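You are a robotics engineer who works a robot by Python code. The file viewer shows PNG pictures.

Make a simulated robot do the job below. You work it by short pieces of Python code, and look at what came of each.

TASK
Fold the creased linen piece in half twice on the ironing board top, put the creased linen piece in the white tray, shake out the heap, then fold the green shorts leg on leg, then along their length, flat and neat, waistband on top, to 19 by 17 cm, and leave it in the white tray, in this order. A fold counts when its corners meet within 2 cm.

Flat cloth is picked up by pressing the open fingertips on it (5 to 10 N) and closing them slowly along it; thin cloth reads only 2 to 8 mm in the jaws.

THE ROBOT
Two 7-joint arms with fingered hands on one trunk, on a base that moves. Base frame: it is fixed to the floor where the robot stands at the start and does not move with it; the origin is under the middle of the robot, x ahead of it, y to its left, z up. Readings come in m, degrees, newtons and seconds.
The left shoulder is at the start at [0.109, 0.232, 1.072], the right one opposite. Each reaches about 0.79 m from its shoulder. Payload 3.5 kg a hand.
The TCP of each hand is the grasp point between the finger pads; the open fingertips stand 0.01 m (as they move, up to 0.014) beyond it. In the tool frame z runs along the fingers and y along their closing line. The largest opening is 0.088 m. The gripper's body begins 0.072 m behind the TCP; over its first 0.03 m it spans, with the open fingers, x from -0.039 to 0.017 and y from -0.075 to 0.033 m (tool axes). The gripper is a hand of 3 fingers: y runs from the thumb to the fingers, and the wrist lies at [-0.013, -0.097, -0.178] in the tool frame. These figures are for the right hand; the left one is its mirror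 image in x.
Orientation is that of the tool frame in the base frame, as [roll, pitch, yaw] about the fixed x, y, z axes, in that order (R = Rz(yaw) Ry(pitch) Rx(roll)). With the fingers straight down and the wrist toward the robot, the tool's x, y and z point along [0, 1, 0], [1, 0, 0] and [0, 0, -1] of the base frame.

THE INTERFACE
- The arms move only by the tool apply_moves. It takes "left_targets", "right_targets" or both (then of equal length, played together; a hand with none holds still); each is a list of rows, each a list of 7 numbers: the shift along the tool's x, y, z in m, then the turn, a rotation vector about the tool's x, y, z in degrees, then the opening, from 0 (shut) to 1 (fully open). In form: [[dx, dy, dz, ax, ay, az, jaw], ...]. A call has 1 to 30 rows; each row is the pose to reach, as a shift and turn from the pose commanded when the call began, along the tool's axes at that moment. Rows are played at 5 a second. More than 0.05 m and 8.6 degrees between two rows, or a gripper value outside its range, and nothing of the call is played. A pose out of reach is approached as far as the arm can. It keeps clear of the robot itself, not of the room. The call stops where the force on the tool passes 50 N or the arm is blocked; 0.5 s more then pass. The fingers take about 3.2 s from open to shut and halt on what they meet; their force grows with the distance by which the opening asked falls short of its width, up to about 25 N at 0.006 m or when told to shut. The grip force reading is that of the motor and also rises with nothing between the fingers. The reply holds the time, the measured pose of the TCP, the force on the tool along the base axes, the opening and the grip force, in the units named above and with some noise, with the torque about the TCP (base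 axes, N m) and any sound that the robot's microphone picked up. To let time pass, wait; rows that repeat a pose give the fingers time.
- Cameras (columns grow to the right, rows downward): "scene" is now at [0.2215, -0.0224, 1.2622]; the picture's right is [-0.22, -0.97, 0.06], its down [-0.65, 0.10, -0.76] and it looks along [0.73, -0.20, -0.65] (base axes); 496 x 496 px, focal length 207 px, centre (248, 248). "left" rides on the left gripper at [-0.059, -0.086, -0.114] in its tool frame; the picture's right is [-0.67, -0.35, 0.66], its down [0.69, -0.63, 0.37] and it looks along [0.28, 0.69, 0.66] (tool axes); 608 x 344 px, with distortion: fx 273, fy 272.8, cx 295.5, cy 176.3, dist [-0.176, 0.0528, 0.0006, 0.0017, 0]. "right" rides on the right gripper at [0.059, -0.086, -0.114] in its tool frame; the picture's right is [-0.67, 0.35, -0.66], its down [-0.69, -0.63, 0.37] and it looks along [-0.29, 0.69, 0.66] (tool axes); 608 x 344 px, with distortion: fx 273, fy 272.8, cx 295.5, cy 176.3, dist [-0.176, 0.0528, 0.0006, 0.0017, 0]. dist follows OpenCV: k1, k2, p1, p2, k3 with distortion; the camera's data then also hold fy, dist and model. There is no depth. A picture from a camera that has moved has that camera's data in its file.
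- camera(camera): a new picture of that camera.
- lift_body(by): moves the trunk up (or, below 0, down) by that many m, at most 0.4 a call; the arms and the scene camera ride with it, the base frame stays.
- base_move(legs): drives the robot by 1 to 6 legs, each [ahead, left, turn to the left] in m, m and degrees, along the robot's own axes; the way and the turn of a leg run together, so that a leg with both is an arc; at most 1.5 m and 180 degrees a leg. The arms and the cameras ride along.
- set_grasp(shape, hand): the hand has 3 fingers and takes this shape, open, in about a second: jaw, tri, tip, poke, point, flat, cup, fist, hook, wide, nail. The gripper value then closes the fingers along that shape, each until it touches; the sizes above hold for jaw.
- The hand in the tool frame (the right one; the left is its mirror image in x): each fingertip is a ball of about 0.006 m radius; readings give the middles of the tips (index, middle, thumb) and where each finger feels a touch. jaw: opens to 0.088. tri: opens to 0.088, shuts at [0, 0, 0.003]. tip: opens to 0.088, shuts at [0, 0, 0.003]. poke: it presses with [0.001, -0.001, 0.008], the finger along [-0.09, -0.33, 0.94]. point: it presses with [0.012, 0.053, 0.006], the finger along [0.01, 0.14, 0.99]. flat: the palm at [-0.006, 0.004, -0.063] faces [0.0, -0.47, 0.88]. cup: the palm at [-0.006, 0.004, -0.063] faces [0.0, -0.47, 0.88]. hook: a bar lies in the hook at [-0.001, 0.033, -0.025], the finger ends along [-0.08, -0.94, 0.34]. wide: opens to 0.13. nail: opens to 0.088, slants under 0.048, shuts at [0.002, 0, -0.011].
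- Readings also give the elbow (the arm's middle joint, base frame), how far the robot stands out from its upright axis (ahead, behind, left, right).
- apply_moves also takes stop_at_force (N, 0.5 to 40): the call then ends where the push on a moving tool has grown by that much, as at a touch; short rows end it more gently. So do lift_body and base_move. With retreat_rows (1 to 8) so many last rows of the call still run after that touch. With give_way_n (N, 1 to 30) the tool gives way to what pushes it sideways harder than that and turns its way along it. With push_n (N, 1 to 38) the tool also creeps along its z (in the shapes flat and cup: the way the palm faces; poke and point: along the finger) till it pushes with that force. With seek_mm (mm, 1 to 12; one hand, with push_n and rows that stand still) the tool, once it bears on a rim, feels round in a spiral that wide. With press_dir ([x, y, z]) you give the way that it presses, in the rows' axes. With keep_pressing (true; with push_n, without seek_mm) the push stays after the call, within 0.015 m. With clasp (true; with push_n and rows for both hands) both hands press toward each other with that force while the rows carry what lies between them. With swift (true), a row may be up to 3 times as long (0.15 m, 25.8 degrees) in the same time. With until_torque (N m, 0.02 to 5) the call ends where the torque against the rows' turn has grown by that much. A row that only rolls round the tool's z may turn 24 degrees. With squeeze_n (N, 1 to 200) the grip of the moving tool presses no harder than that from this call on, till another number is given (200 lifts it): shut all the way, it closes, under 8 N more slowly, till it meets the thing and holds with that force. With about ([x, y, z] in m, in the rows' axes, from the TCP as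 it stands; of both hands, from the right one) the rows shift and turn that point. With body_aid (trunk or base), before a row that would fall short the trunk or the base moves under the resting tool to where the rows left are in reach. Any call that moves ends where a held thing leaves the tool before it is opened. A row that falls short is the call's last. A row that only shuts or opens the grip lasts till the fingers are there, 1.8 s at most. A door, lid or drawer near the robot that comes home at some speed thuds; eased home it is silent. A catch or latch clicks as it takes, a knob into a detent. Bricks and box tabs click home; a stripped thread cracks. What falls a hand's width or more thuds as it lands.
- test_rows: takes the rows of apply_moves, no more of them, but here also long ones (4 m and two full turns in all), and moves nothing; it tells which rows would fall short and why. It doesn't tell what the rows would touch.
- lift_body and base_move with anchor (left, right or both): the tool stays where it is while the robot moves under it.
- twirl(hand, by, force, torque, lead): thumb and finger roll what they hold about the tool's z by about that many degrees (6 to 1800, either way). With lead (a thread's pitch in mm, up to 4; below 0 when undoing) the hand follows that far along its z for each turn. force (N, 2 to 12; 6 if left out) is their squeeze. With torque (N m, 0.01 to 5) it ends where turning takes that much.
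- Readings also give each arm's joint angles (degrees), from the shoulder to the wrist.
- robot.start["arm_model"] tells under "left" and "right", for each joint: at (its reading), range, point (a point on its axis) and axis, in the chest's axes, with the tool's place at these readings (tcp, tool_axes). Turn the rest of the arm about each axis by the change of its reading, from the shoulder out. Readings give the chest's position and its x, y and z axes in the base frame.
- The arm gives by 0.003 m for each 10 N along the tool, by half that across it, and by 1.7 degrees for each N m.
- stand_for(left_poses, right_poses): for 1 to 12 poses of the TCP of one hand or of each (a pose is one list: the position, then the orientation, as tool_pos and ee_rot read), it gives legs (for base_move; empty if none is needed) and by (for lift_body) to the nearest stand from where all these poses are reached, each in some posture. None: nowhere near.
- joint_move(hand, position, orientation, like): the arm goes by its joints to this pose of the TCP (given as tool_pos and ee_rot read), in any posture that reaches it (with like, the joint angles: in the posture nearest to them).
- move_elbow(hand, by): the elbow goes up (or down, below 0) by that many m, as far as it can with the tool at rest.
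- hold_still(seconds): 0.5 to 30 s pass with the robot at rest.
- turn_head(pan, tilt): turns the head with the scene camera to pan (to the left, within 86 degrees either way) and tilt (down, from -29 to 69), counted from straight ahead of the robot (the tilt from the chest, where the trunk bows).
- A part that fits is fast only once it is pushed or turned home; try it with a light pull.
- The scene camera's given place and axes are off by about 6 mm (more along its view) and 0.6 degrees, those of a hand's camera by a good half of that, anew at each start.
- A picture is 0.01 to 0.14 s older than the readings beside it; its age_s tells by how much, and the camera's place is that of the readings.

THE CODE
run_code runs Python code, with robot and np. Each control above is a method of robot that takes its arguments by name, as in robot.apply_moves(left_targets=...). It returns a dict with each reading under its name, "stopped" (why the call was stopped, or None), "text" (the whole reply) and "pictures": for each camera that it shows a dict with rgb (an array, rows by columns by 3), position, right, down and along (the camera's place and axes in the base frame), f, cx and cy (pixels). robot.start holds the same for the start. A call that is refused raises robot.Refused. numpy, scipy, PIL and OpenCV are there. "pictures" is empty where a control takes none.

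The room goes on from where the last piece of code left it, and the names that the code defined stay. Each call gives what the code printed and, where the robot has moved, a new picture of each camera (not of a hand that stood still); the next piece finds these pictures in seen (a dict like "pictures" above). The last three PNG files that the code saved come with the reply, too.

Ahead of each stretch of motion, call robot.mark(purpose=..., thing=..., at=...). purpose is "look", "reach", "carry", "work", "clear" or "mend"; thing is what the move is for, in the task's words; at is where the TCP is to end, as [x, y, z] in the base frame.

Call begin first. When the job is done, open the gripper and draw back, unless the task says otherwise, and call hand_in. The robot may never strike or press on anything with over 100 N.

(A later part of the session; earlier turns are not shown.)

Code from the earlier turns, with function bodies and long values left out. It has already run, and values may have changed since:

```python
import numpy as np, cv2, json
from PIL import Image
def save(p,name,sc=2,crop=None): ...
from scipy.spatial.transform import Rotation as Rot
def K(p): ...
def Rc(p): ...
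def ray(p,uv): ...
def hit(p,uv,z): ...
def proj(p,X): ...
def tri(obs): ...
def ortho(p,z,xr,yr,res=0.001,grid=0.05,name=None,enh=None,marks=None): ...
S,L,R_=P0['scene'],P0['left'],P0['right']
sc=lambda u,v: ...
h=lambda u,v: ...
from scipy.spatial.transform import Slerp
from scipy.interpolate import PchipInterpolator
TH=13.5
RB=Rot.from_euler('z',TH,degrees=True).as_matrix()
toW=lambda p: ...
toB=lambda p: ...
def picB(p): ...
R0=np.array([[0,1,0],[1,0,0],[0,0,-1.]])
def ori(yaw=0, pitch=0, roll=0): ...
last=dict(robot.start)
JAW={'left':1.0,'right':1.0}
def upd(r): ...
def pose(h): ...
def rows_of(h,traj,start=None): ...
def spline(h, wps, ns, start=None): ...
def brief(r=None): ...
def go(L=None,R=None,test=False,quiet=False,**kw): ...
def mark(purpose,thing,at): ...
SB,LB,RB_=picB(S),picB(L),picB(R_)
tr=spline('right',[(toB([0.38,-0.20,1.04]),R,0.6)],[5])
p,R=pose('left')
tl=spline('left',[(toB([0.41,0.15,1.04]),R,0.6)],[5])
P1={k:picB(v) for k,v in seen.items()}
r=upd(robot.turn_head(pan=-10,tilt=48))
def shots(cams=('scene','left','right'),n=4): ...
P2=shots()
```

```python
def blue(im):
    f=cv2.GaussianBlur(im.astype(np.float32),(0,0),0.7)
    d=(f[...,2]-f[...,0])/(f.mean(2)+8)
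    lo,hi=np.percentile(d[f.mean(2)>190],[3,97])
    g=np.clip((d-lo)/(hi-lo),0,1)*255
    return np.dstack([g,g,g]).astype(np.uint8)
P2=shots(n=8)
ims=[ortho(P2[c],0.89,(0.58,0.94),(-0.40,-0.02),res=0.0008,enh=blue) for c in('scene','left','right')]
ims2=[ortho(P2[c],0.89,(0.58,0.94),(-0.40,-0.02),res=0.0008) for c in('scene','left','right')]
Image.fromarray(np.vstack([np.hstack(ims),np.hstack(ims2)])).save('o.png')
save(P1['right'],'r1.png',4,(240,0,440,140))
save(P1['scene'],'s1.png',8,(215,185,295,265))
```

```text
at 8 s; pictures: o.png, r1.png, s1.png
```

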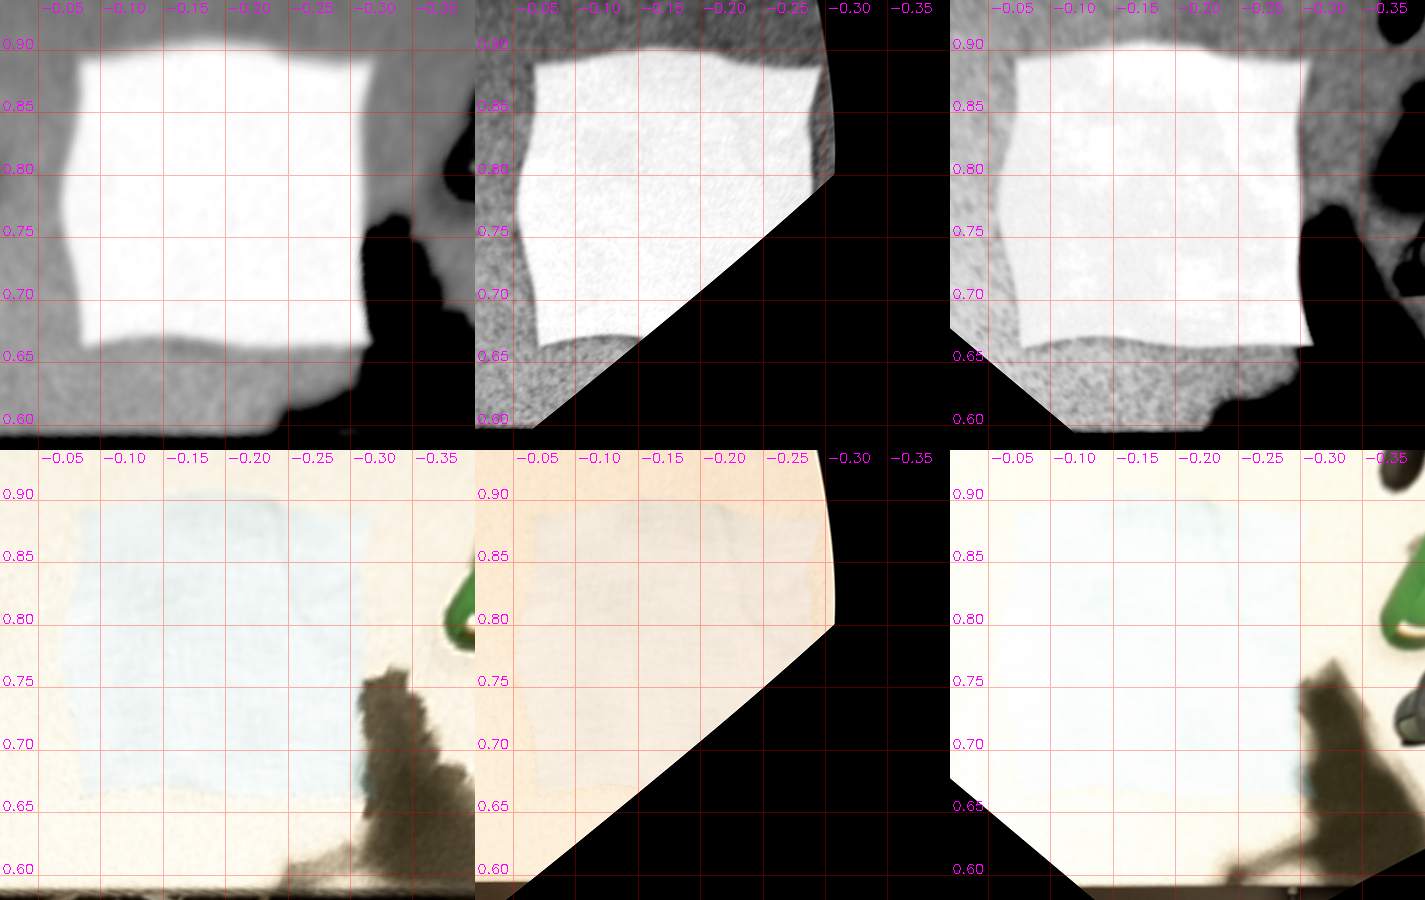

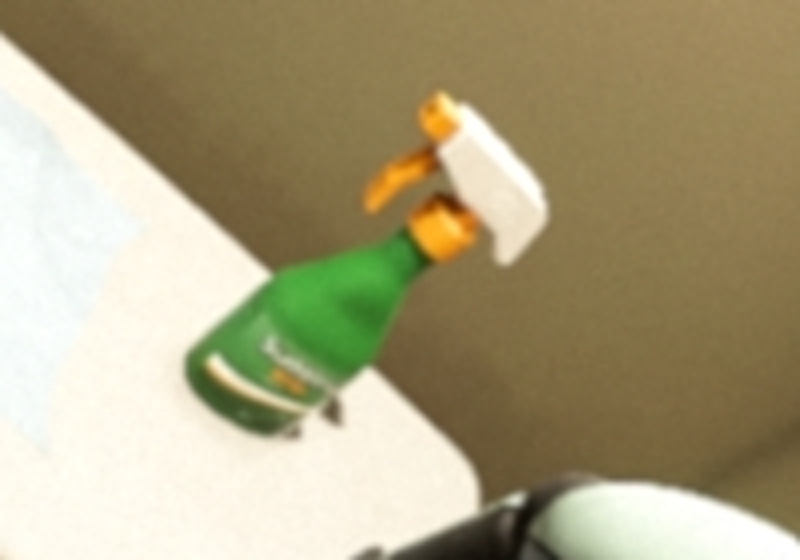

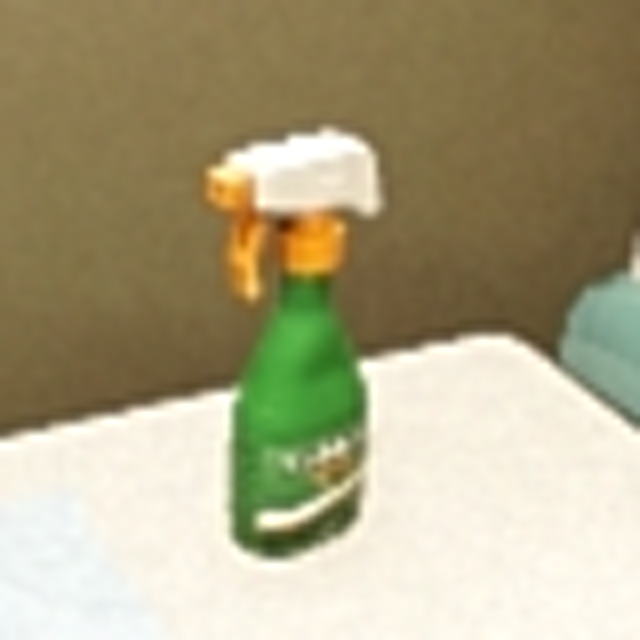

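```python
def cr(u,v,x0,y0,s): return (x0+(u+.5)/s-.5,y0+(v+.5)/s-.5)
print('nozzle',tri([(SB,sc(826,102)),(P1['right'],cr(428,112,240,0,4)),(P1['scene'],cr(218,188,215,185,8))]))
print('trigger tip',tri([(SB,sc(840,180)),(P1['right'],cr(372,208,240,0,4)),(P1['scene'],cr(250,295,215,185,8))]))
print('collar',tri([(SB,sc(880,150)),(P1['right'],cr(443,229,240,0,4)),(P1['scene'],cr(313,248,215,185,8))]))
print('tail',tri([(SB,sc(918,130)),(P1['right'],cr(503,262,240,0,4)),(P1['scene'],cr(373,214,215,185,8))]))
def backpx(p,u,v,z=0.89): return proj(p,[u,v,z])[0]
for n,o in dict(FL=[(.893,-.083),(.888,-.067),(.891,-.072)],FR=[(.889,-.319),(.887,-.298),(.89,-.309)],NL=[(.661,-.085),(.662,-.07),(.661,-.077)]).items():
    print(n,tri([(P2[c],backpx(P2[c],*q)) for c,q in zip(('scene','left','right'),o)]), tri([(P2[c],backpx(P2[c],*q)) for c,q in zip(('left','right'),o[1:])])[0])
AM=robot.start['arm_model']
def fk(h,q,chest=None):
    m=AM[h]; R=np.eye(3); t=np.zeros(3); pts=[]
    for i in range(7):
        a=np.array(m['axis'][i]); a/=np.linalg.norm(a); pt=np.array(m['point'][i]); pts.append(R@pt+t)
        Ri=Rot.from_rotvec(a*np.radians(q[i]-m['at'][i])).as_matrix()
        t=t+R@(pt-Ri@pt); R=R@Ri
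    cp,cR=chest or (np.array(last['chest position']),np.array(last['chest axes']).T)
    f=lambda x:toB(cp+cR@x)
    return f(R@np.array(m['tcp'])+t), RB.T@cR@R@np.array(m['tool_axes']).T, np.array([f(x) for x in pts])
for h in('left','right'):
    p,R,pts=fk(h,last[h+'_joint angles']); print(h,p.round(3),pose(h)[0].round(3)); print(pts.round(3))
print(last['chest position'],last['chest axes'],P2['scene']['position'])
```

```text
nozzle (array([ 0.7561, -0.3423,  1.1079]), [array([-0.4, -0.9]), array([2.4, 0.5]), array([-0.6,  1.4])])
trigger tip (array([ 0.7588, -0.3597,  1.0538]), [array([ 0.1, -1. ]), array([1.1, 0.8]), array([-0.7,  0.9])])
collar (array([ 0.7572, -0.3902,  1.0726]), [array([ 0.1, -0.9]), array([1.1, 0.9]), array([-0.8,  0.9])])
tail (array([ 0.7656, -0.4262,  1.0806]), [array([ 0.1, -0.7]), array([1.1, 0.8]), array([-0.8,  0.7])])
FL (array([ 0.8932, -0.0741,  0.887 ]), [array([-2.7,  0.9]), array([ 1.7, -3.6]), array([1.2, 1.5])]) [ 0.896  -0.0691  0.8823]
FR (array([ 0.9035, -0.3178,  0.8734]), [array([-2.4,  0.8]), array([ 1.1, -3.3]), array([1.5, 2.2])]) [ 0.9015 -0.3123  0.8747]
NL (array([ 0.6636, -0.0771,  0.8829]), [array([-3. ,  0.9]), array([ 3.8, -3.4]), array([2.8, 1.4])]) [ 0.664  -0.0726  0.8788]
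left [0.678 0.072 1.143] [0.681 0.071 1.14 ]
[[0.316 0.095 1.163]
 [0.337 0.154 1.187]
 [0.384 0.222 1.222]
 [0.514 0.364 1.313]
 [0.552 0.277 1.325]
 [0.58  0.084 1.32 ]
 [0.613 0.084 1.276]]
right [ 0.647 -0.279  1.141] [ 0.65  -0.279  1.139]
[[ 0.315 -0.251  1.163]
 [ 0.337 -0.313  1.181]
 [ 0.373 -0.392  1.203]
 [ 0.479 -0.565  1.269]
 [ 0.517 -0.481  1.296]
 [ 0.549 -0.291  1.319]
 [ 0.582 -0.291  1.275]]
[0.29, -0.0116, 1.1671] [[0.9655, 0.2306, -0.1213], [-0.2323, 0.9726, 0.0002], [0.118, 0.0279, 0.9926]] [ 0.40491065 -0.09371384  1.359     ]
at 8 s; pictures: none, as the robot has not moved
```

```python
sh=np.array([0.04,-0.06,0])
tl=spline('left',[(np.array([0.78,-0.07,1.03]),ori(-30),0.5),(np.array([0.868,-0.275,0.945])-sh,ori(-55),0.42)],[6,6])
tr=spline('right',[(np.array([0.65,-0.25,1.03]),ori(25),0.5),(np.array([0.685,-0.28,0.945])-sh,ori(55),0.42)],[6,6])
r=go(L=tl,R=tr,test=True)
tl2=spline('left',[(np.array([0.868,-0.275,0.945])-sh,ori(-55),0.42),(np.array([0.872,-0.284,0.885])-sh,ori(-55),0.42),(np.array([0.862,-0.268,0.885])-sh,ori(-55),0),(np.array([0.862,-0.19,0.95])-sh,Rot.from_euler('x',-15,degrees=True).as_matrix()@ori(-55),0),(np.array([0.862,-0.115,0.895])-sh,Rot.from_euler('x',-30,degrees=True).as_matrix()@ori(-55),0)],[12,3,2,5,5])
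tr2=spline('right',[(np.array([0.685,-0.28,0.945])-sh,ori(55),0.42),(np.array([0.688,-0.287,0.885])-sh,ori(55),0.42),(np.array([0.698,-0.271,0.885])-sh,ori(55),0),(np.array([0.698,-0.19,0.95])-sh,Rot.from_euler('x',-15,degrees=True).as_matrix()@ori(55),0),(np.array([0.698,-0.115,0.895])-sh,Rot.from_euler('x',-30,degrees=True).as_matrix()@ori(55),0)],[12,3,2,5,5])
print(tl2[-1][1][:,2])
r=go(L=tl2,R=tr2,test=True)
```

```text
every row is in reach
left fingertips at the last pose, as now bent (base frame): [[0.875, -0.041, 0.943], [0.884, -0.031, 0.943], [0.83, 0.006, 0.943]]
right fingertips at the last pose, as now bent (base frame): [[0.684, -0.032, 0.944], [0.697, -0.037, 0.944], [0.665, -0.094, 0.944]]
[ 2.77555756e-17 -5.00000000e-01 -8.66025404e-01]
every row is in reach
left fingertips at the last pose, as now bent (base frame): [[0.831, 0.115, 0.907], [0.841, 0.125, 0.903], [0.788, 0.155, 0.879]]
right fingertips at the last pose, as now bent (base frame): [[0.66, 0.126, 0.88], [0.673, 0.122, 0.884], [0.639, 0.071, 0.908]]
at 8 s; pictures: scene
```

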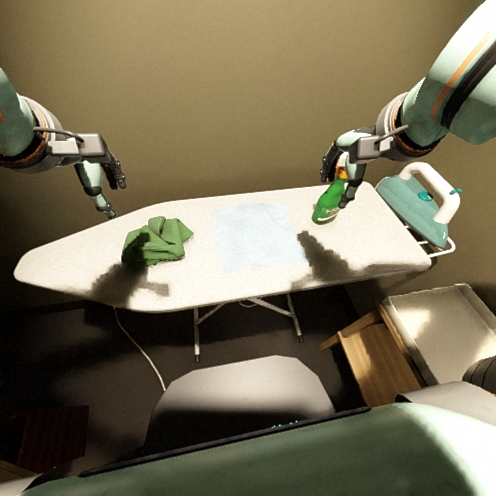

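```python
mark('reach','creased linen piece',[0.868,-0.275,0.945])
r=go(L=tl,R=tr)
r=upd(robot.base_move(legs=[[0.04,-0.06,0]])); brief(r); print(r['robot x, y, heading'])
P3=shots(n=6)
ims=[ortho(P3[c],0.88,(0.58,0.94),(-0.40,-0.02),res=0.0008,enh=blue) for c in('scene','left','right')]
ims2=[ortho(P3[c],0.88,(0.58,0.94),(-0.40,-0.02),res=0.0008) for c in('scene','left','right')]
Image.fromarray(np.vstack([np.hstack(ims),np.hstack(ims2)])).save('o.png')
```

```text
t 11.8 stopped None
left [ 0.8273 -0.216   0.9449] ypr [-55.2   0.2   0.1] F [-0.9  0.9 -1.7] gap 0.0367 gf 0.0 elb [0.635 0.121 1.133] q [87.9, 15.5, -69.3, 64.9, 88.5, -61.8, 30.0]
right [ 0.6438 -0.2204  0.9466] ypr [55.1 -0.1  0.3] F [ 0.9 -0.  -0.1] gap 0.0362 gf 0.0 elb [ 0.465 -0.525  0.994] q [31.4, 49.3, -21.0, 136.2, 93.2, -100.3, 39.8]
t 13.4 stopped None
left [ 0.8684 -0.2753  0.9448] ypr [-55.1  -0.1   0. ] F [-0.4  1.1  0.9] gap 0.0367 gf 0.1 elb [0.675 0.062 1.134] q [88.1, 15.4, -69.3, 64.7, 88.8, -62.1, 29.9]
right [ 0.6848 -0.2797  0.9465] ypr [55.2 -0.   0.3] F [ 0.3 -0.2 -0.4] gap 0.0362 gf 0.1 elb [ 0.508 -0.584  0.994] q [31.5, 49.3, -21.0, 136.3, 93.2, -100.4, 40.0]
[0.3346, -0.0625, 13.4]
at 13 s; pictures: scene, right, left, o.png
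```

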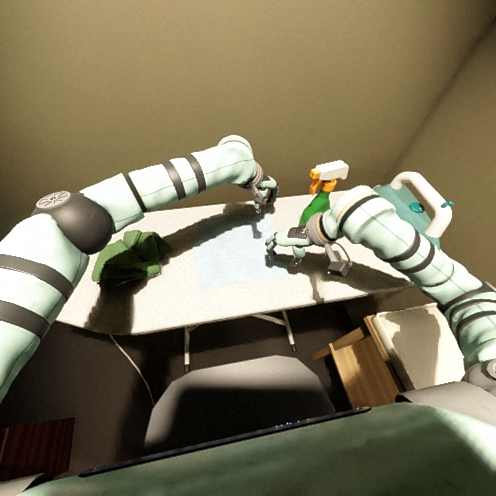

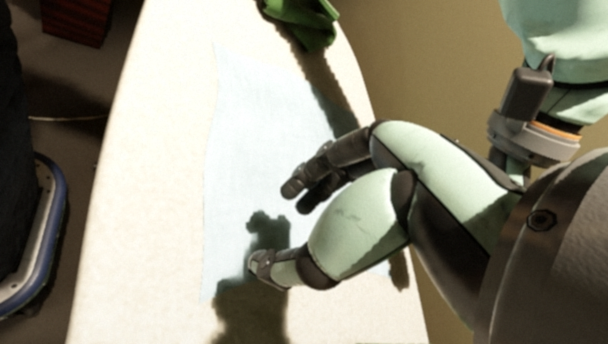

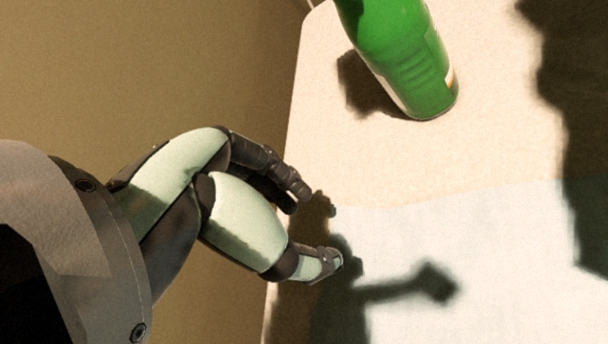

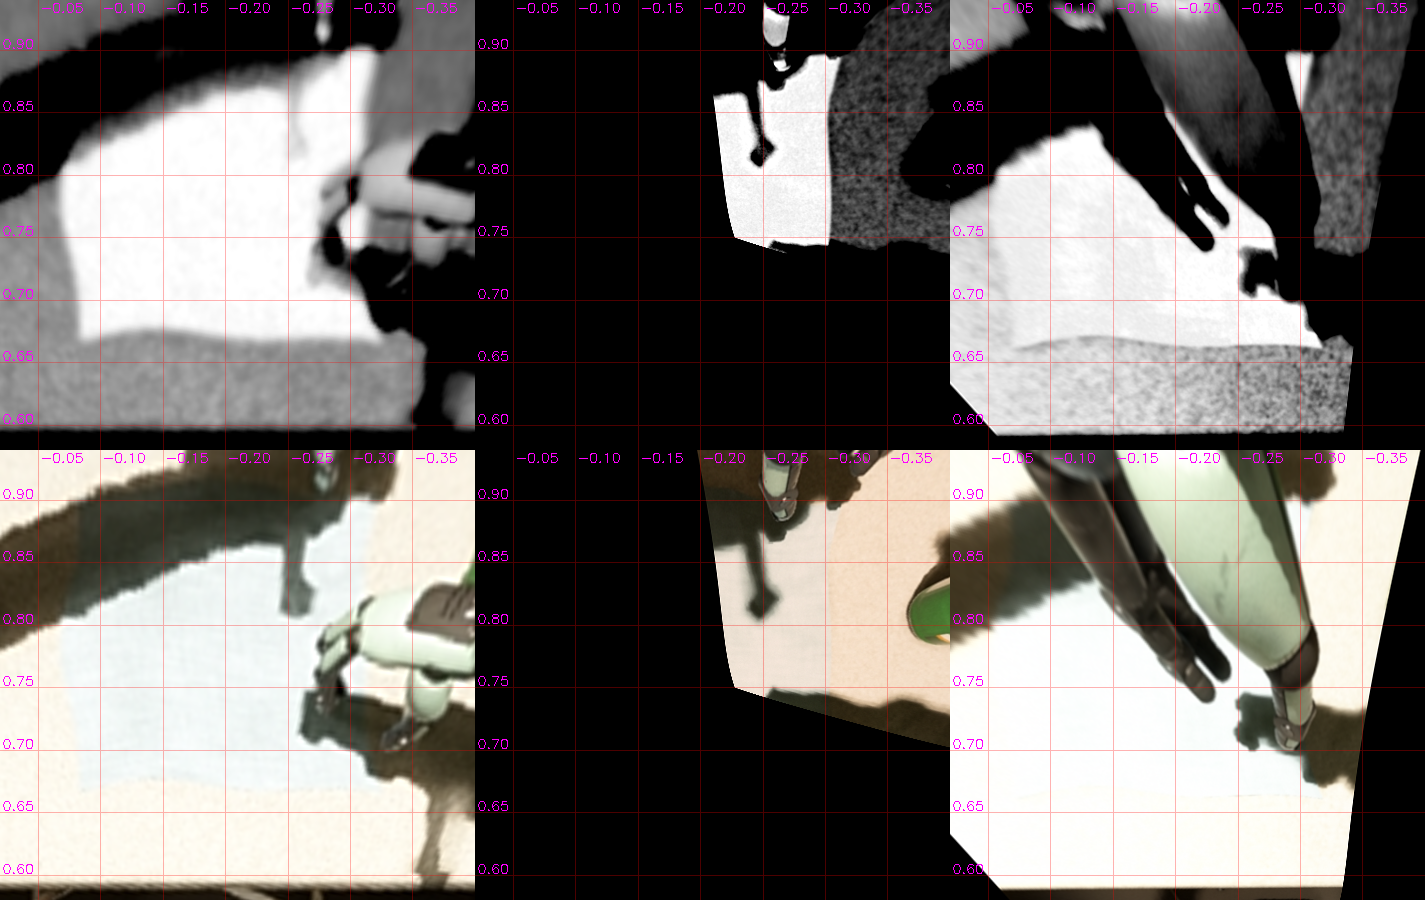

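```python
gl=np.array([0.8713,-0.283,0.901]); gr=np.array([0.685,-0.287,0.901])
mark('reach','creased linen piece',[0.8713,-0.283,0.889])
r=go(L=spline('left',[(gl,ori(-55),0.42)],[3]),R=spline('right',[(gr,ori(55),0.42)],[3]))
still=lambda j,n:[[0,0,0,0,0,0,j]]*n
r=upd(robot.apply_moves(left_targets=still(0.42,6),right_targets=still(0.42,6),push_n=6)); print(r['text']); brief(r)
```

```text
t 15.1 stopped None
left [ 0.8702 -0.2825  0.9023] ypr [-55.1  -0.1   0. ] F [0.7 0.7 0.4] gap 0.0367 gf 0.0 elb [0.668 0.046 1.11 ] q [84.7, 11.2, -70.2, 58.8, 85.4, -57.7, 25.9]
right [ 0.6844 -0.2867  0.9015] ypr [55.3 -0.1  0.3] F [ 0.2 -0.8  1.2] gap 0.0362 gf 0.1 elb [ 0.474 -0.58   0.967] q [23.6, 46.6, -21.4, 133.6, 85.5, -95.4, 30.5]
t: 16.7
left_tool_pos: [0.9123, -0.0708, 0.8899]
left_ee_rot: [180.0, 0.0, 48.4]
left_force: [0.6, 0.5, 1.4]
left_mean force: [-0.08, 0.22, 0.36]
left_torque: [-0.06, 0.01, -0.05]
left_finger_gap: 0.0367
left_finger_force: 0.1
left_shape: jaw
left_fingertips: [[-0.0053, 0.0235, 0.0033], [0.0095, 0.0236, 0.003], [0.0, -0.0244, 0.0031]]
left_joint angles: [83.5, 10.5, -70.5, 57.6, 84.5, -56.4, 24.8]
left_elbow: [0.637, 0.199, 1.103]
right_tool_pos: [0.7321, -0.1186, 0.8942]
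right_ee_rot: [180.0, -0.3, 158.8]
right_force: [-0.2, 0.1, 1.0]
right_mean force: [0.09, -0.13, 0.97]
right_torque: [-0.17, -0.06, 0.15]
right_finger_gap: 0.0362
right_finger_force: 0.0
right_shape: jaw
right_fingertips: [[0.0053, 0.0234, 0.0029], [-0.0082, 0.0237, 0.0035], [0.0005, -0.0249, 0.0033]]
right_joint angles: [22.7, 45.9, -21.7, 133.0, 84.2, -94.6, 29.3]
right_elbow: [0.592, -0.452, 0.963]
left joints allow a turn about the tool's z of: [30.0, -70.0]
right joints allow a turn about the tool's z of: [70.0, -110.0]
trunk travel left (down, up): [-0.244, 0.211]
robot x, y, heading: [0.3344, -0.0623, 13.4]
stands out: [0.6, 0.25, 0.3, 0.52]
chest position: [0.3437, -0.061, 1.1676]
chest axes: [[0.965, 0.2326, -0.1211], [-0.2341, 0.9722, 0.0013], [0.1181, 0.0271, 0.9926]]
head pan, tilt: [-10.1, 48.0]
t 16.7 stopped None
left [ 0.8706 -0.2818  0.8899] ypr [-55.1  -0.   -0. ] F [0.7 0.3 1.4] gap 0.0367 gf 0.1 elb [0.666 0.045 1.103] q [83.5, 10.5, -70.5, 57.6, 84.5, -56.4, 24.8]
right [ 0.6842 -0.2862  0.8942] ypr [55.3 -0.   0.3] F [-0.2  0.1  1. ] gap 0.0362 gf 0.0 elb [ 0.47  -0.578  0.963] q [22.7, 45.9, -21.7, 133.0, 84.2, -94.6, 29.3]
at 17 s; pictures: scene, right, left
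```

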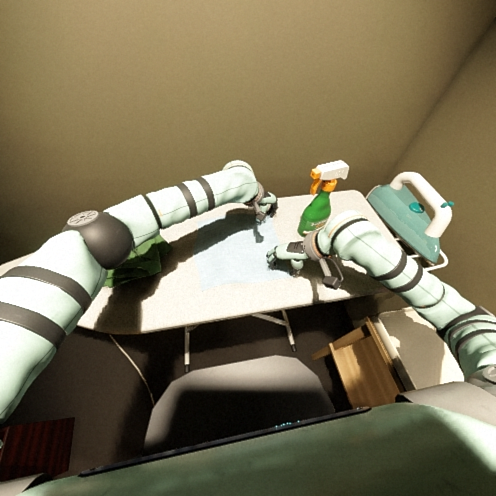

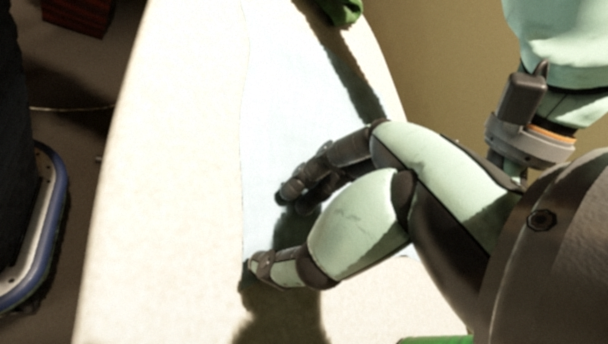

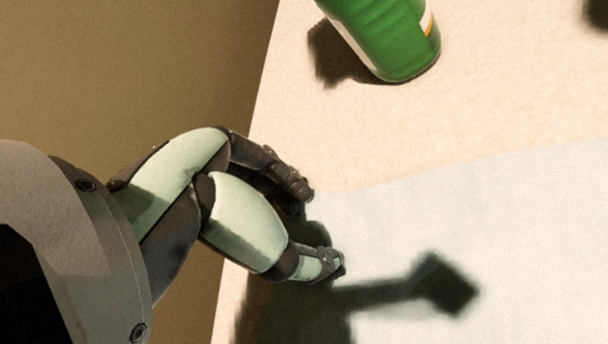

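```python
r=upd(robot.apply_moves(left_targets=still(0.42,7),right_targets=still(0.42,7),push_n=6)); brief(r)
print({k:v for k,v in r.items() if 'mean' in k or 'touch' in k or 'tips' in k})
P4=shots(('left','right'),n=4)
def gam(im,g=0.6): return (255*(im/255.)**g).astype(np.uint8)
a=cv2.resize(gam(P4['left']['rgb'])[150:310,240:400],None,fx=4,fy=4,interpolation=cv2.INTER_CUBIC); b=cv2.resize(gam(P4['right']['rgb'])[150:310,200:360],None,fx=4,fy=4,interpolation=cv2.INTER_CUBIC)
Image.fromarray(np.hstack([a,b])).save('h.png')
```

```text
t 18.6 stopped None
left [ 0.8707 -0.282   0.8896] ypr [-55.    0.1   0.1] F [0.3 2.  5.2] gap 0.0374 gf 0.1 elb [0.666 0.044 1.102] q [83.5, 10.2, -70.4, 57.2, 84.4, -56.2, 24.6]
right [ 0.6845 -0.286   0.8895] ypr [55.3 -0.   0.2] F [-0.5 -1.   4.2] gap 0.0363 gf 0.1 elb [ 0.467 -0.576  0.961] q [22.1, 45.5, -21.9, 132.4, 83.2, -94.0, 28.2]
{'left_mean force': [-0.09, 0.73, 5.17], 'left_fingertips': [[-0.005, 0.0251, 0.0025], [0.0095, 0.0236, 0.003], [0.0, -0.0244, 0.0031]], 'right_mean force': [0.07, -0.46, 2.21], 'right_fingertips': [[0.0053, 0.0234, 0.0029], [-0.0082, 0.0237, 0.0035], [0.0005, -0.0249, 0.0033]]}
at 19 s; pictures: scene, right, h.png
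```

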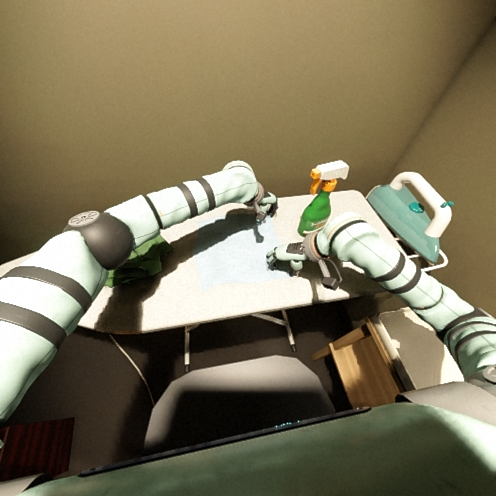

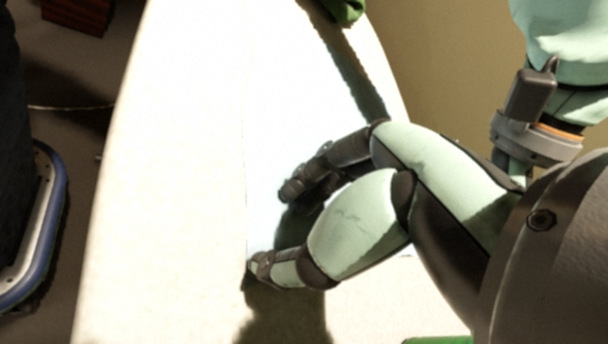

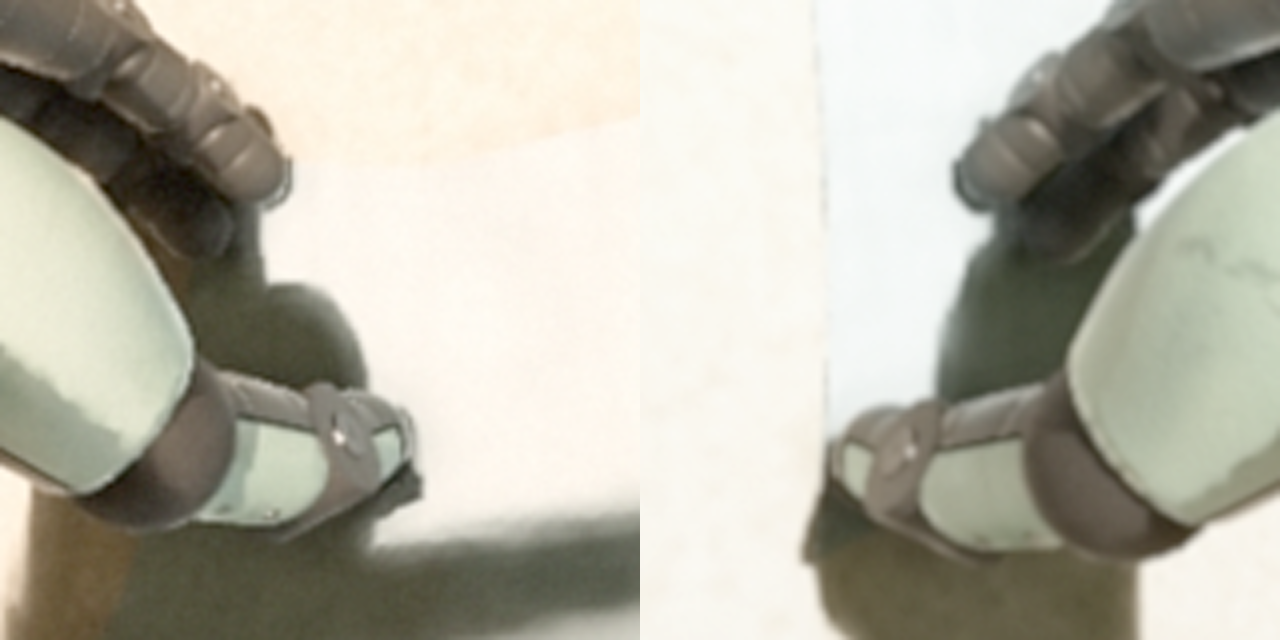

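```python
mark('work','creased linen piece',[0.861,-0.268,0.889])
n=10
lt=[[0,-0.016*(i+1)/n,0,0,0,0,0.42*(1-(i+1)/n)] for i in range(n)]; rt=[[0,0.016*(i+1)/n,0,0,0,0,0.42*(1-(i+1)/n)] for i in range(n)]
lt+=lt[-1:]*2; rt+=rt[-1:]*2
r=upd(robot.apply_moves(left_targets=lt,right_targets=rt,push_n=6)); brief(r); JAW.update(left=0,right=0)
print({k:v for k,v in r.items() if 'mean' in k or 'touch' in k or 'tips' in k})
def hands(n=4,name='h.png',g=0.8,w=110):
    P=shots(('left','right'),n=n)
    a=cv2.resize(gam(P['left']['rgb'],g)[124:344,320-w:320+w],None,fx=3.2,fy=3.2,interpolation=cv2.INTER_CUBIC); b=cv2.resize(gam(P['right']['rgb'],g)[124:344,272-w:272+w],None,fx=3.2,fy=3.2,interpolation=cv2.INTER_CUBIC)
    Image.fromarray(np.hstack([a,b])).save(name); return P
P5=hands()
```

```text
t 21.5 stopped None
left [ 0.8612 -0.2695  0.8888] ypr [-55.    0.2  -0.1] F [2.2 1.5 7.4] gap 0.0046 gf 25.2 elb [0.668 0.065 1.1  ] q [82.1, 13.9, -71.1, 63.8, 82.5, -56.6, 28.3]
right [ 0.6928 -0.2735  0.8896] ypr [55.3 -0.1  0.2] F [-2.3 -1.1  6.1] gap 0.0 gf 24.8 elb [ 0.482 -0.566  0.959] q [25.0, 43.7, -24.2, 130.5, 82.3, -94.8, 29.7]
{'left_mean force': [1.86, 0.81, 7.35], 'left_fingertips': [[-0.0057, 0.0091, 0.003], [0.0092, 0.0036, 0.001], [-0.0023, -0.0033, -0.0002]], 'right_mean force': [-1.95, -2.06, 8.84], 'right_fingertips': [[0.0057, 0.0011, 0.0036], [-0.009, -0.0029, 0.0032], [-0.0001, -0.0053, 0.0027]]}
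at 22 s; pictures: scene, right, left, h.png
```

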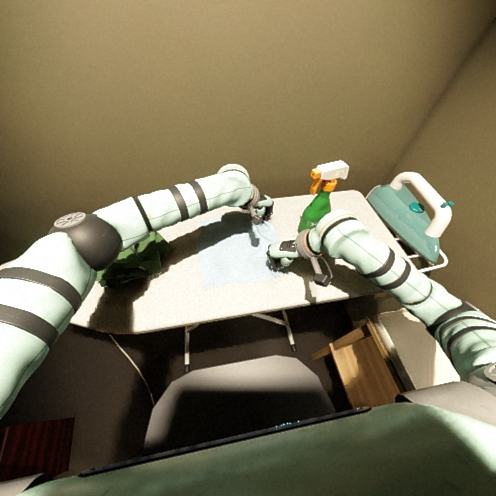

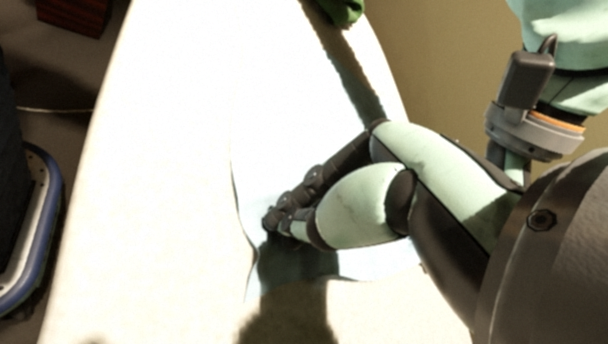

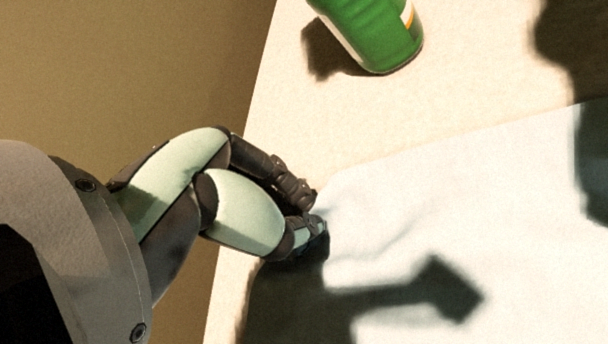

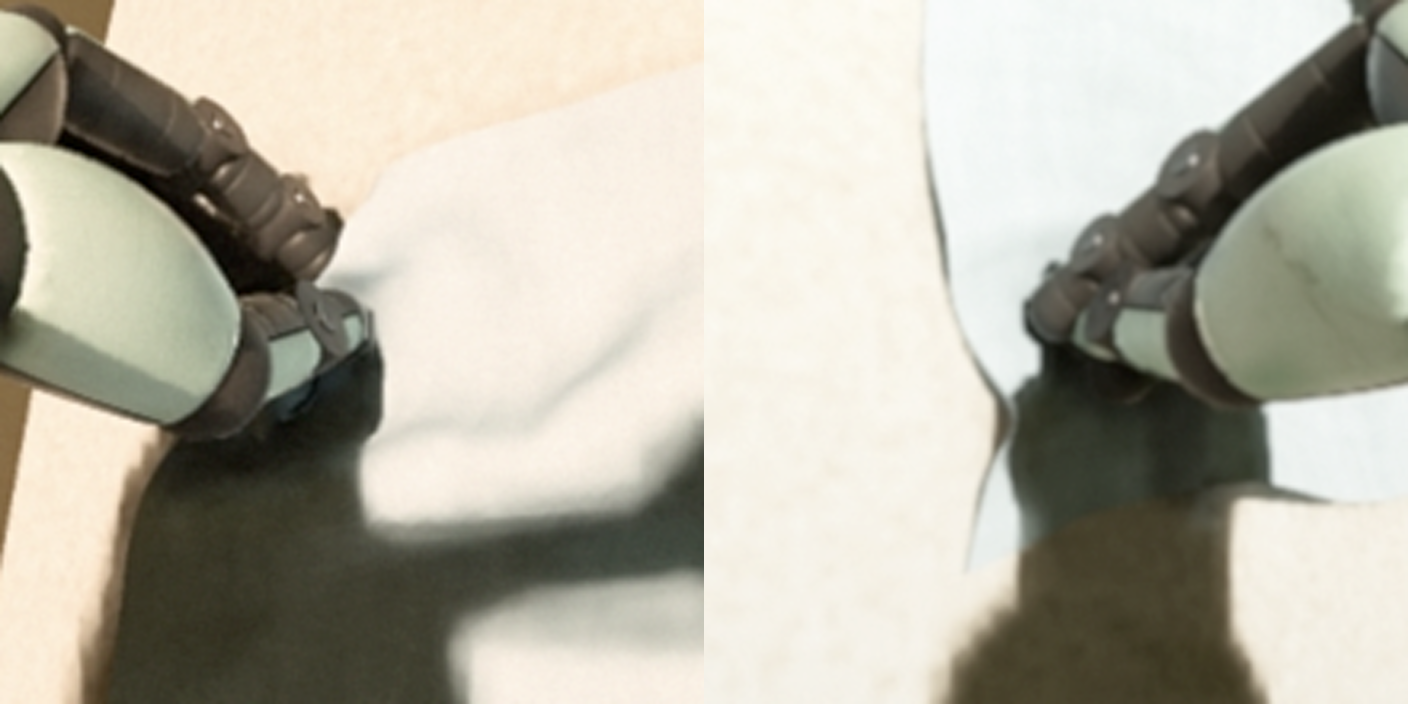

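```python
mark('work','creased linen piece',[0.861,-0.265,0.908])
pl,Rl=pose('left'); pr,Rr=pose('right')
r=go(L=spline('left',[(pl+[0,0.003,0.02],Rl,0)],[3]),R=spline('right',[(pr+[0,0.003,0.02],Rr,0)],[3]))
print({k:v for k,v in r.items() if 'mean' in k or 'touch' in k or 'tips' in k})
P6=hands()
```

```text
t 23.0 stopped None
left [ 0.861 -0.266  0.906] ypr [-55.1  -0.   -0. ] F [-0.4  1.3 -0.9] gap 0.0034 gf 25.1 elb [0.671 0.07  1.109] q [83.5, 15.6, -70.4, 66.4, 83.8, -59.1, 30.0]
right [ 0.6929 -0.2704  0.9071] ypr [55.3 -0.1  0.2] F [ 0.  -0.4 -0.2] gap 0.0 gf 10.6 elb [ 0.494 -0.57   0.97 ] q [27.8, 45.2, -24.3, 132.2, 84.9, -96.4, 33.5]
{'left_fingertips': [[-0.0057, 0.0091, 0.003], [0.0081, 0.0039, 0.0018], [-0.0019, -0.0032, 0.0002]], 'right_fingertips': [[0.0063, 0.0048, 0.0037], [-0.009, -0.0007, 0.0015], [0.0004, -0.0011, 0.0011]]}
at 24 s; pictures: scene, right, left, h.png
```

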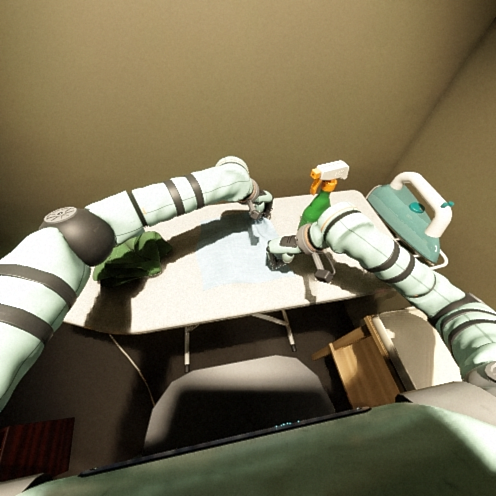

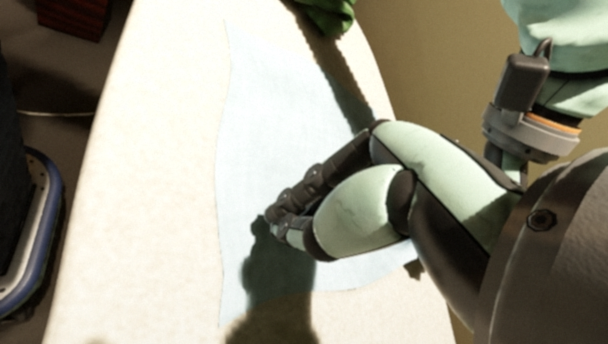

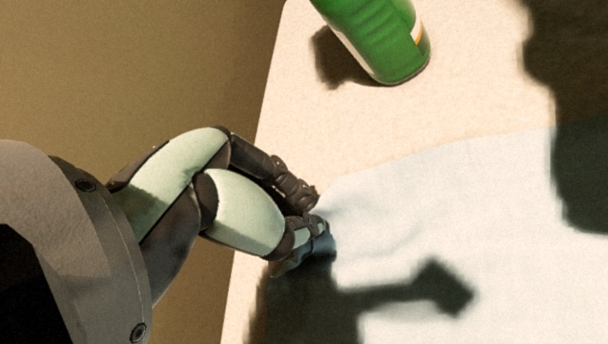

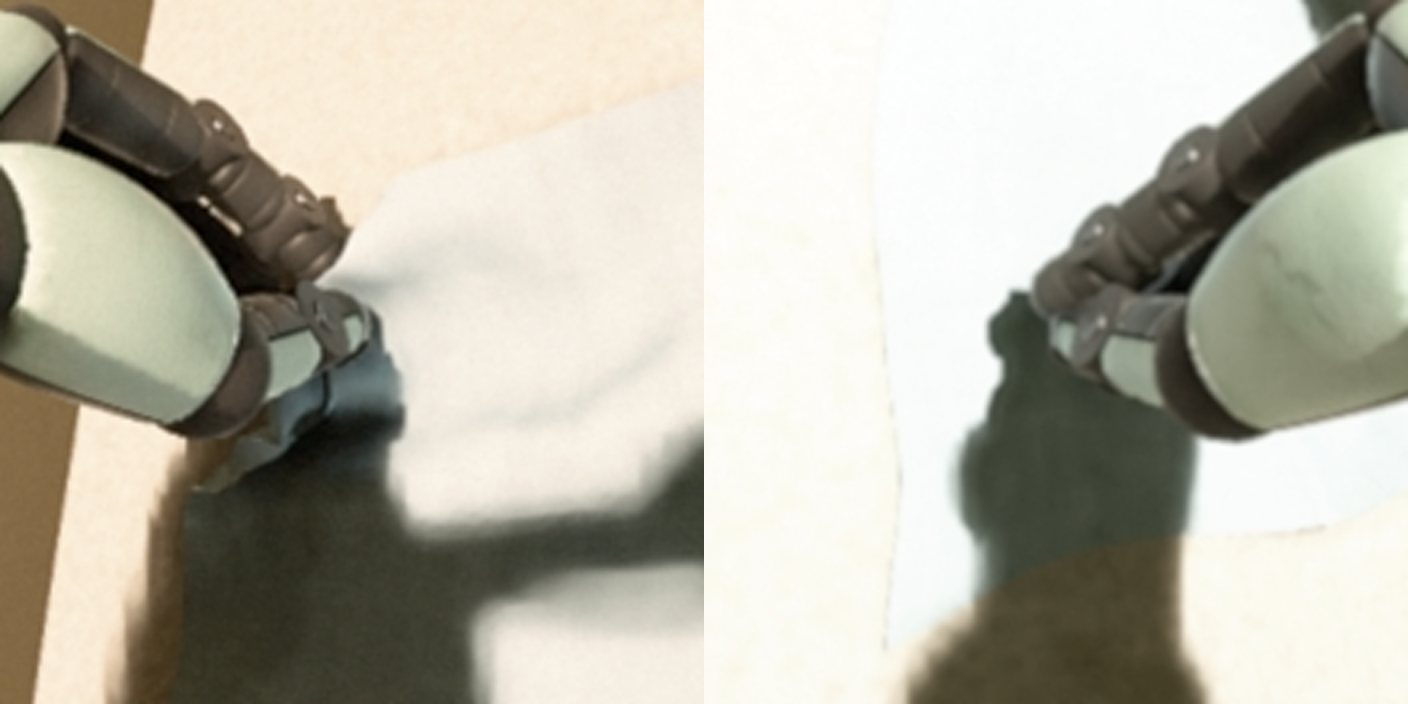

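```python
P6=shots(n=6)
def pair(P,cams,z,xr,yr,res,name='o.png',g=0.7):
    ims=[ortho(P[c],z,xr,yr,res=res,enh=blue) for c in cams]
    ims2=[ortho(P[c],z,xr,yr,res=res,enh=lambda i:gam(i,g)) for c in cams]
    Image.fromarray(np.vstack([np.hstack(ims),np.hstack(ims2)])).save(name)
pair(P6,('scene','left','right'),0.88,(0.58,0.94),(-0.40,-0.02),0.0008)
ortho(P6['right'],0.88,(0.64,0.76),(-0.34,-0.22),res=0.0002,grid=0.01,name='c.png',enh=lambda i:gam(i,0.7));
```

```text
at 24 s; pictures: o.png, c.png
```

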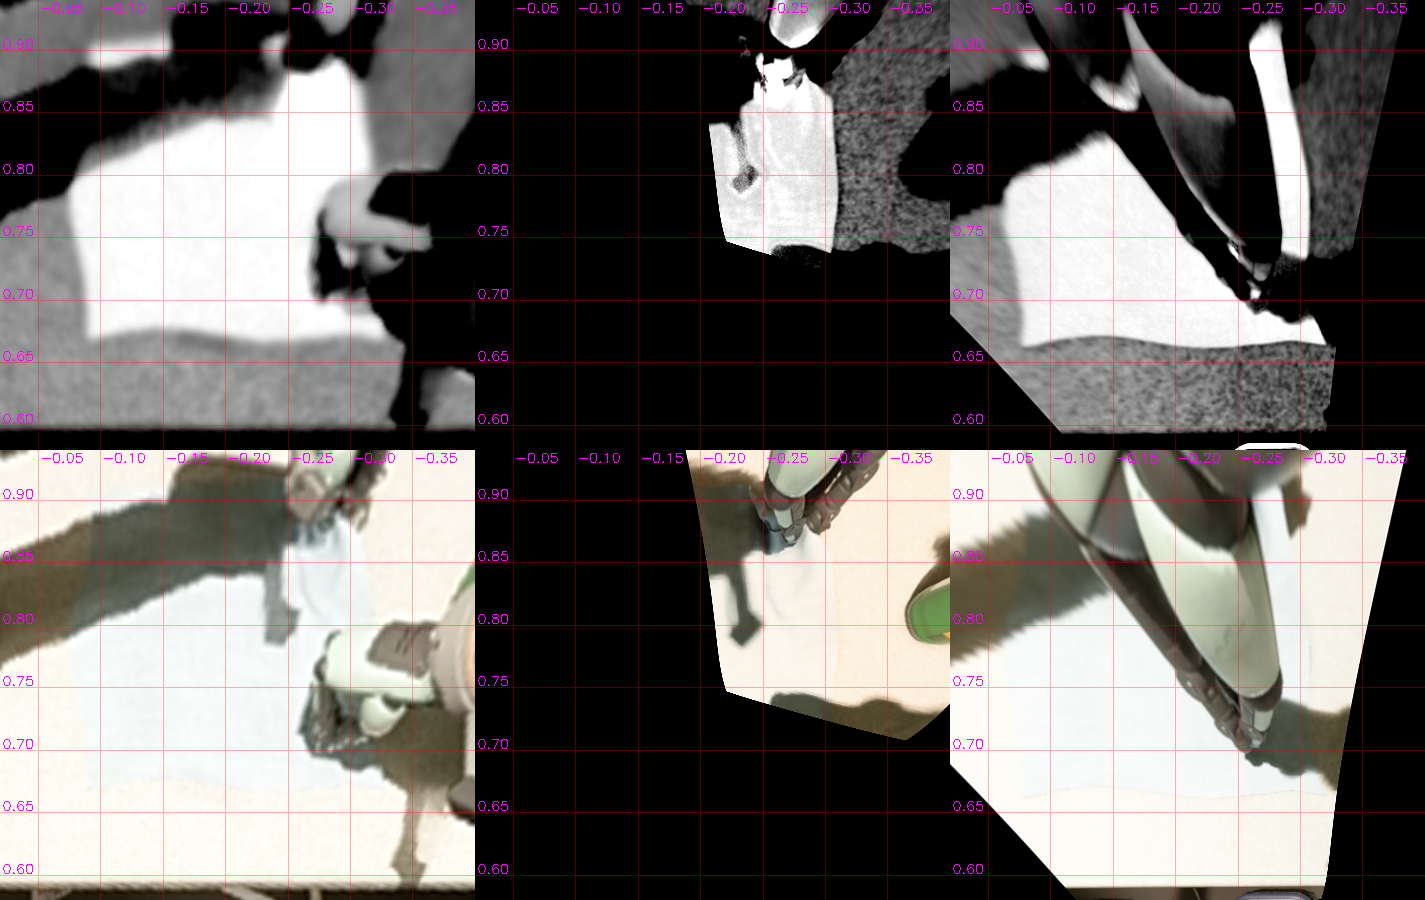

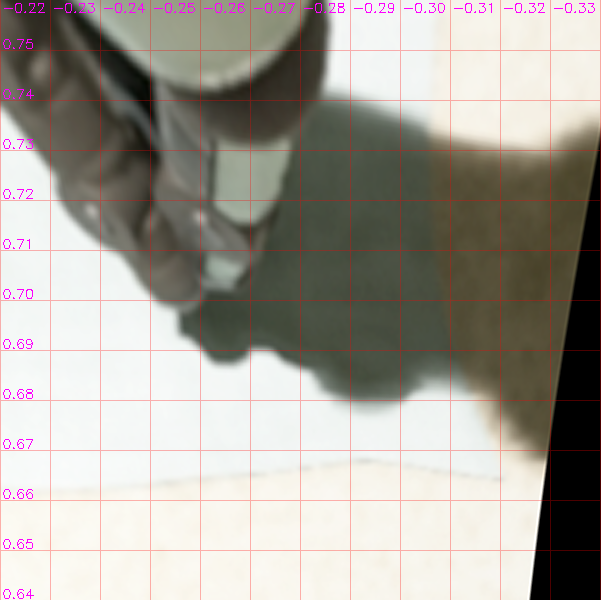

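```python
mark('mend','creased linen piece',[0.691,-0.284,0.889])
g=np.array([0.691,-0.284,0.893])
r=go(R=spline('right',[(g+[0,0.003,0.012],ori(55,1),0.5),(g,ori(55,1),0.5)],[7,2]))
r=upd(robot.apply_moves(right_targets=still(0.5,7),push_n=8)); brief(r)
print({k:v for k,v in r.items() if 'mean' in k or 'touch' in k or 'tips' in k})
n=7
rt=[[0,0.005*(i+1)/n,0,0,0,0,0.5-0.25*(i+1)/n] for i in range(n)]
r=upd(robot.apply_moves(right_targets=rt,push_n=8)); brief(r); JAW['right']=0.25
print({k:v for k,v in r.items() if 'mean' in k or 'touch' in k or 'tips' in k})
P7=hands()
```

```text
t 26.4 stopped None
left [ 0.861  -0.266   0.9055] ypr [-55.1  -0.1   0. ] F [-0.1  1.5 -0.5] gap 0.0034 gf 24.6 elb [0.671 0.07  1.11 ] q [83.3, 15.5, -70.4, 66.1, 83.8, -58.9, 29.8]
right [ 0.6916 -0.2841  0.8928] ypr [54.7  0.8 -0.3] F [ 0.4 -0.9  1.1] gap 0.0406 gf 0.0 elb [ 0.47  -0.574  0.961] q [22.7, 44.9, -21.8, 131.9, 82.4, -93.7, 28.2]
t 28.2 stopped None
left [ 0.8606 -0.2658  0.9057] ypr [-55.1  -0.   -0. ] F [ 0.   1.7 -0.4] gap 0.0034 gf 24.8 elb [0.671 0.07  1.109] q [83.3, 15.4, -70.4, 66.0, 83.8, -58.9, 29.7]
right [ 0.6919 -0.2832  0.8894] ypr [54.7  0.9  0. ] F [ 0.2 -0.7  7.1] gap 0.0447 gf 0.1 elb [ 0.468 -0.572  0.959] q [22.3, 44.6, -22.0, 131.3, 81.9, -93.0, 27.4]
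{'left_mean force': [-0.44, 1.57, -0.46], 'left_fingertips': [[-0.0057, 0.0091, 0.003], [0.0081, 0.0039, 0.0018], [-0.0019, -0.0032, 0.0002]], 'right_mean force': [0.04, -0.88, 5.06], 'right_fingertips': [[0.0047, 0.0284, 0.0032], [-0.009, 0.0294, 0.0028], [-0.0017, -0.0284, 0.0021]]}
t 33.5 stopped None
left [ 0.861  -0.2661  0.9058] ypr [-55.1  -0.1   0. ] F [ 0.4  0.5 -1.1] gap 0.0034 gf 24.6 elb [0.671 0.07  1.11 ] q [83.3, 15.5, -70.4, 66.1, 83.8, -58.9, 29.8]
right [ 0.6949 -0.2796  0.887 ] ypr [54.7  1.2 -0. ] F [-0.3 -0.5  4.4] gap 0.0162 gf 7.3 elb [ 0.47  -0.569  0.957] q [22.7, 43.9, -22.6, 130.7, 81.0, -92.5, 27.1]
{'left_fingertips': [[-0.0057, 0.0091, 0.003], [0.0081, 0.0039, 0.0018], [-0.0019, -0.0032, 0.0002]], 'right_fingertips': [[0.0055, 0.0083, 0.001], [-0.009, 0.0099, 0.0004], [0.0006, -0.0019, -0.0019]]}
at 34 s; pictures: scene, right, h.png
```

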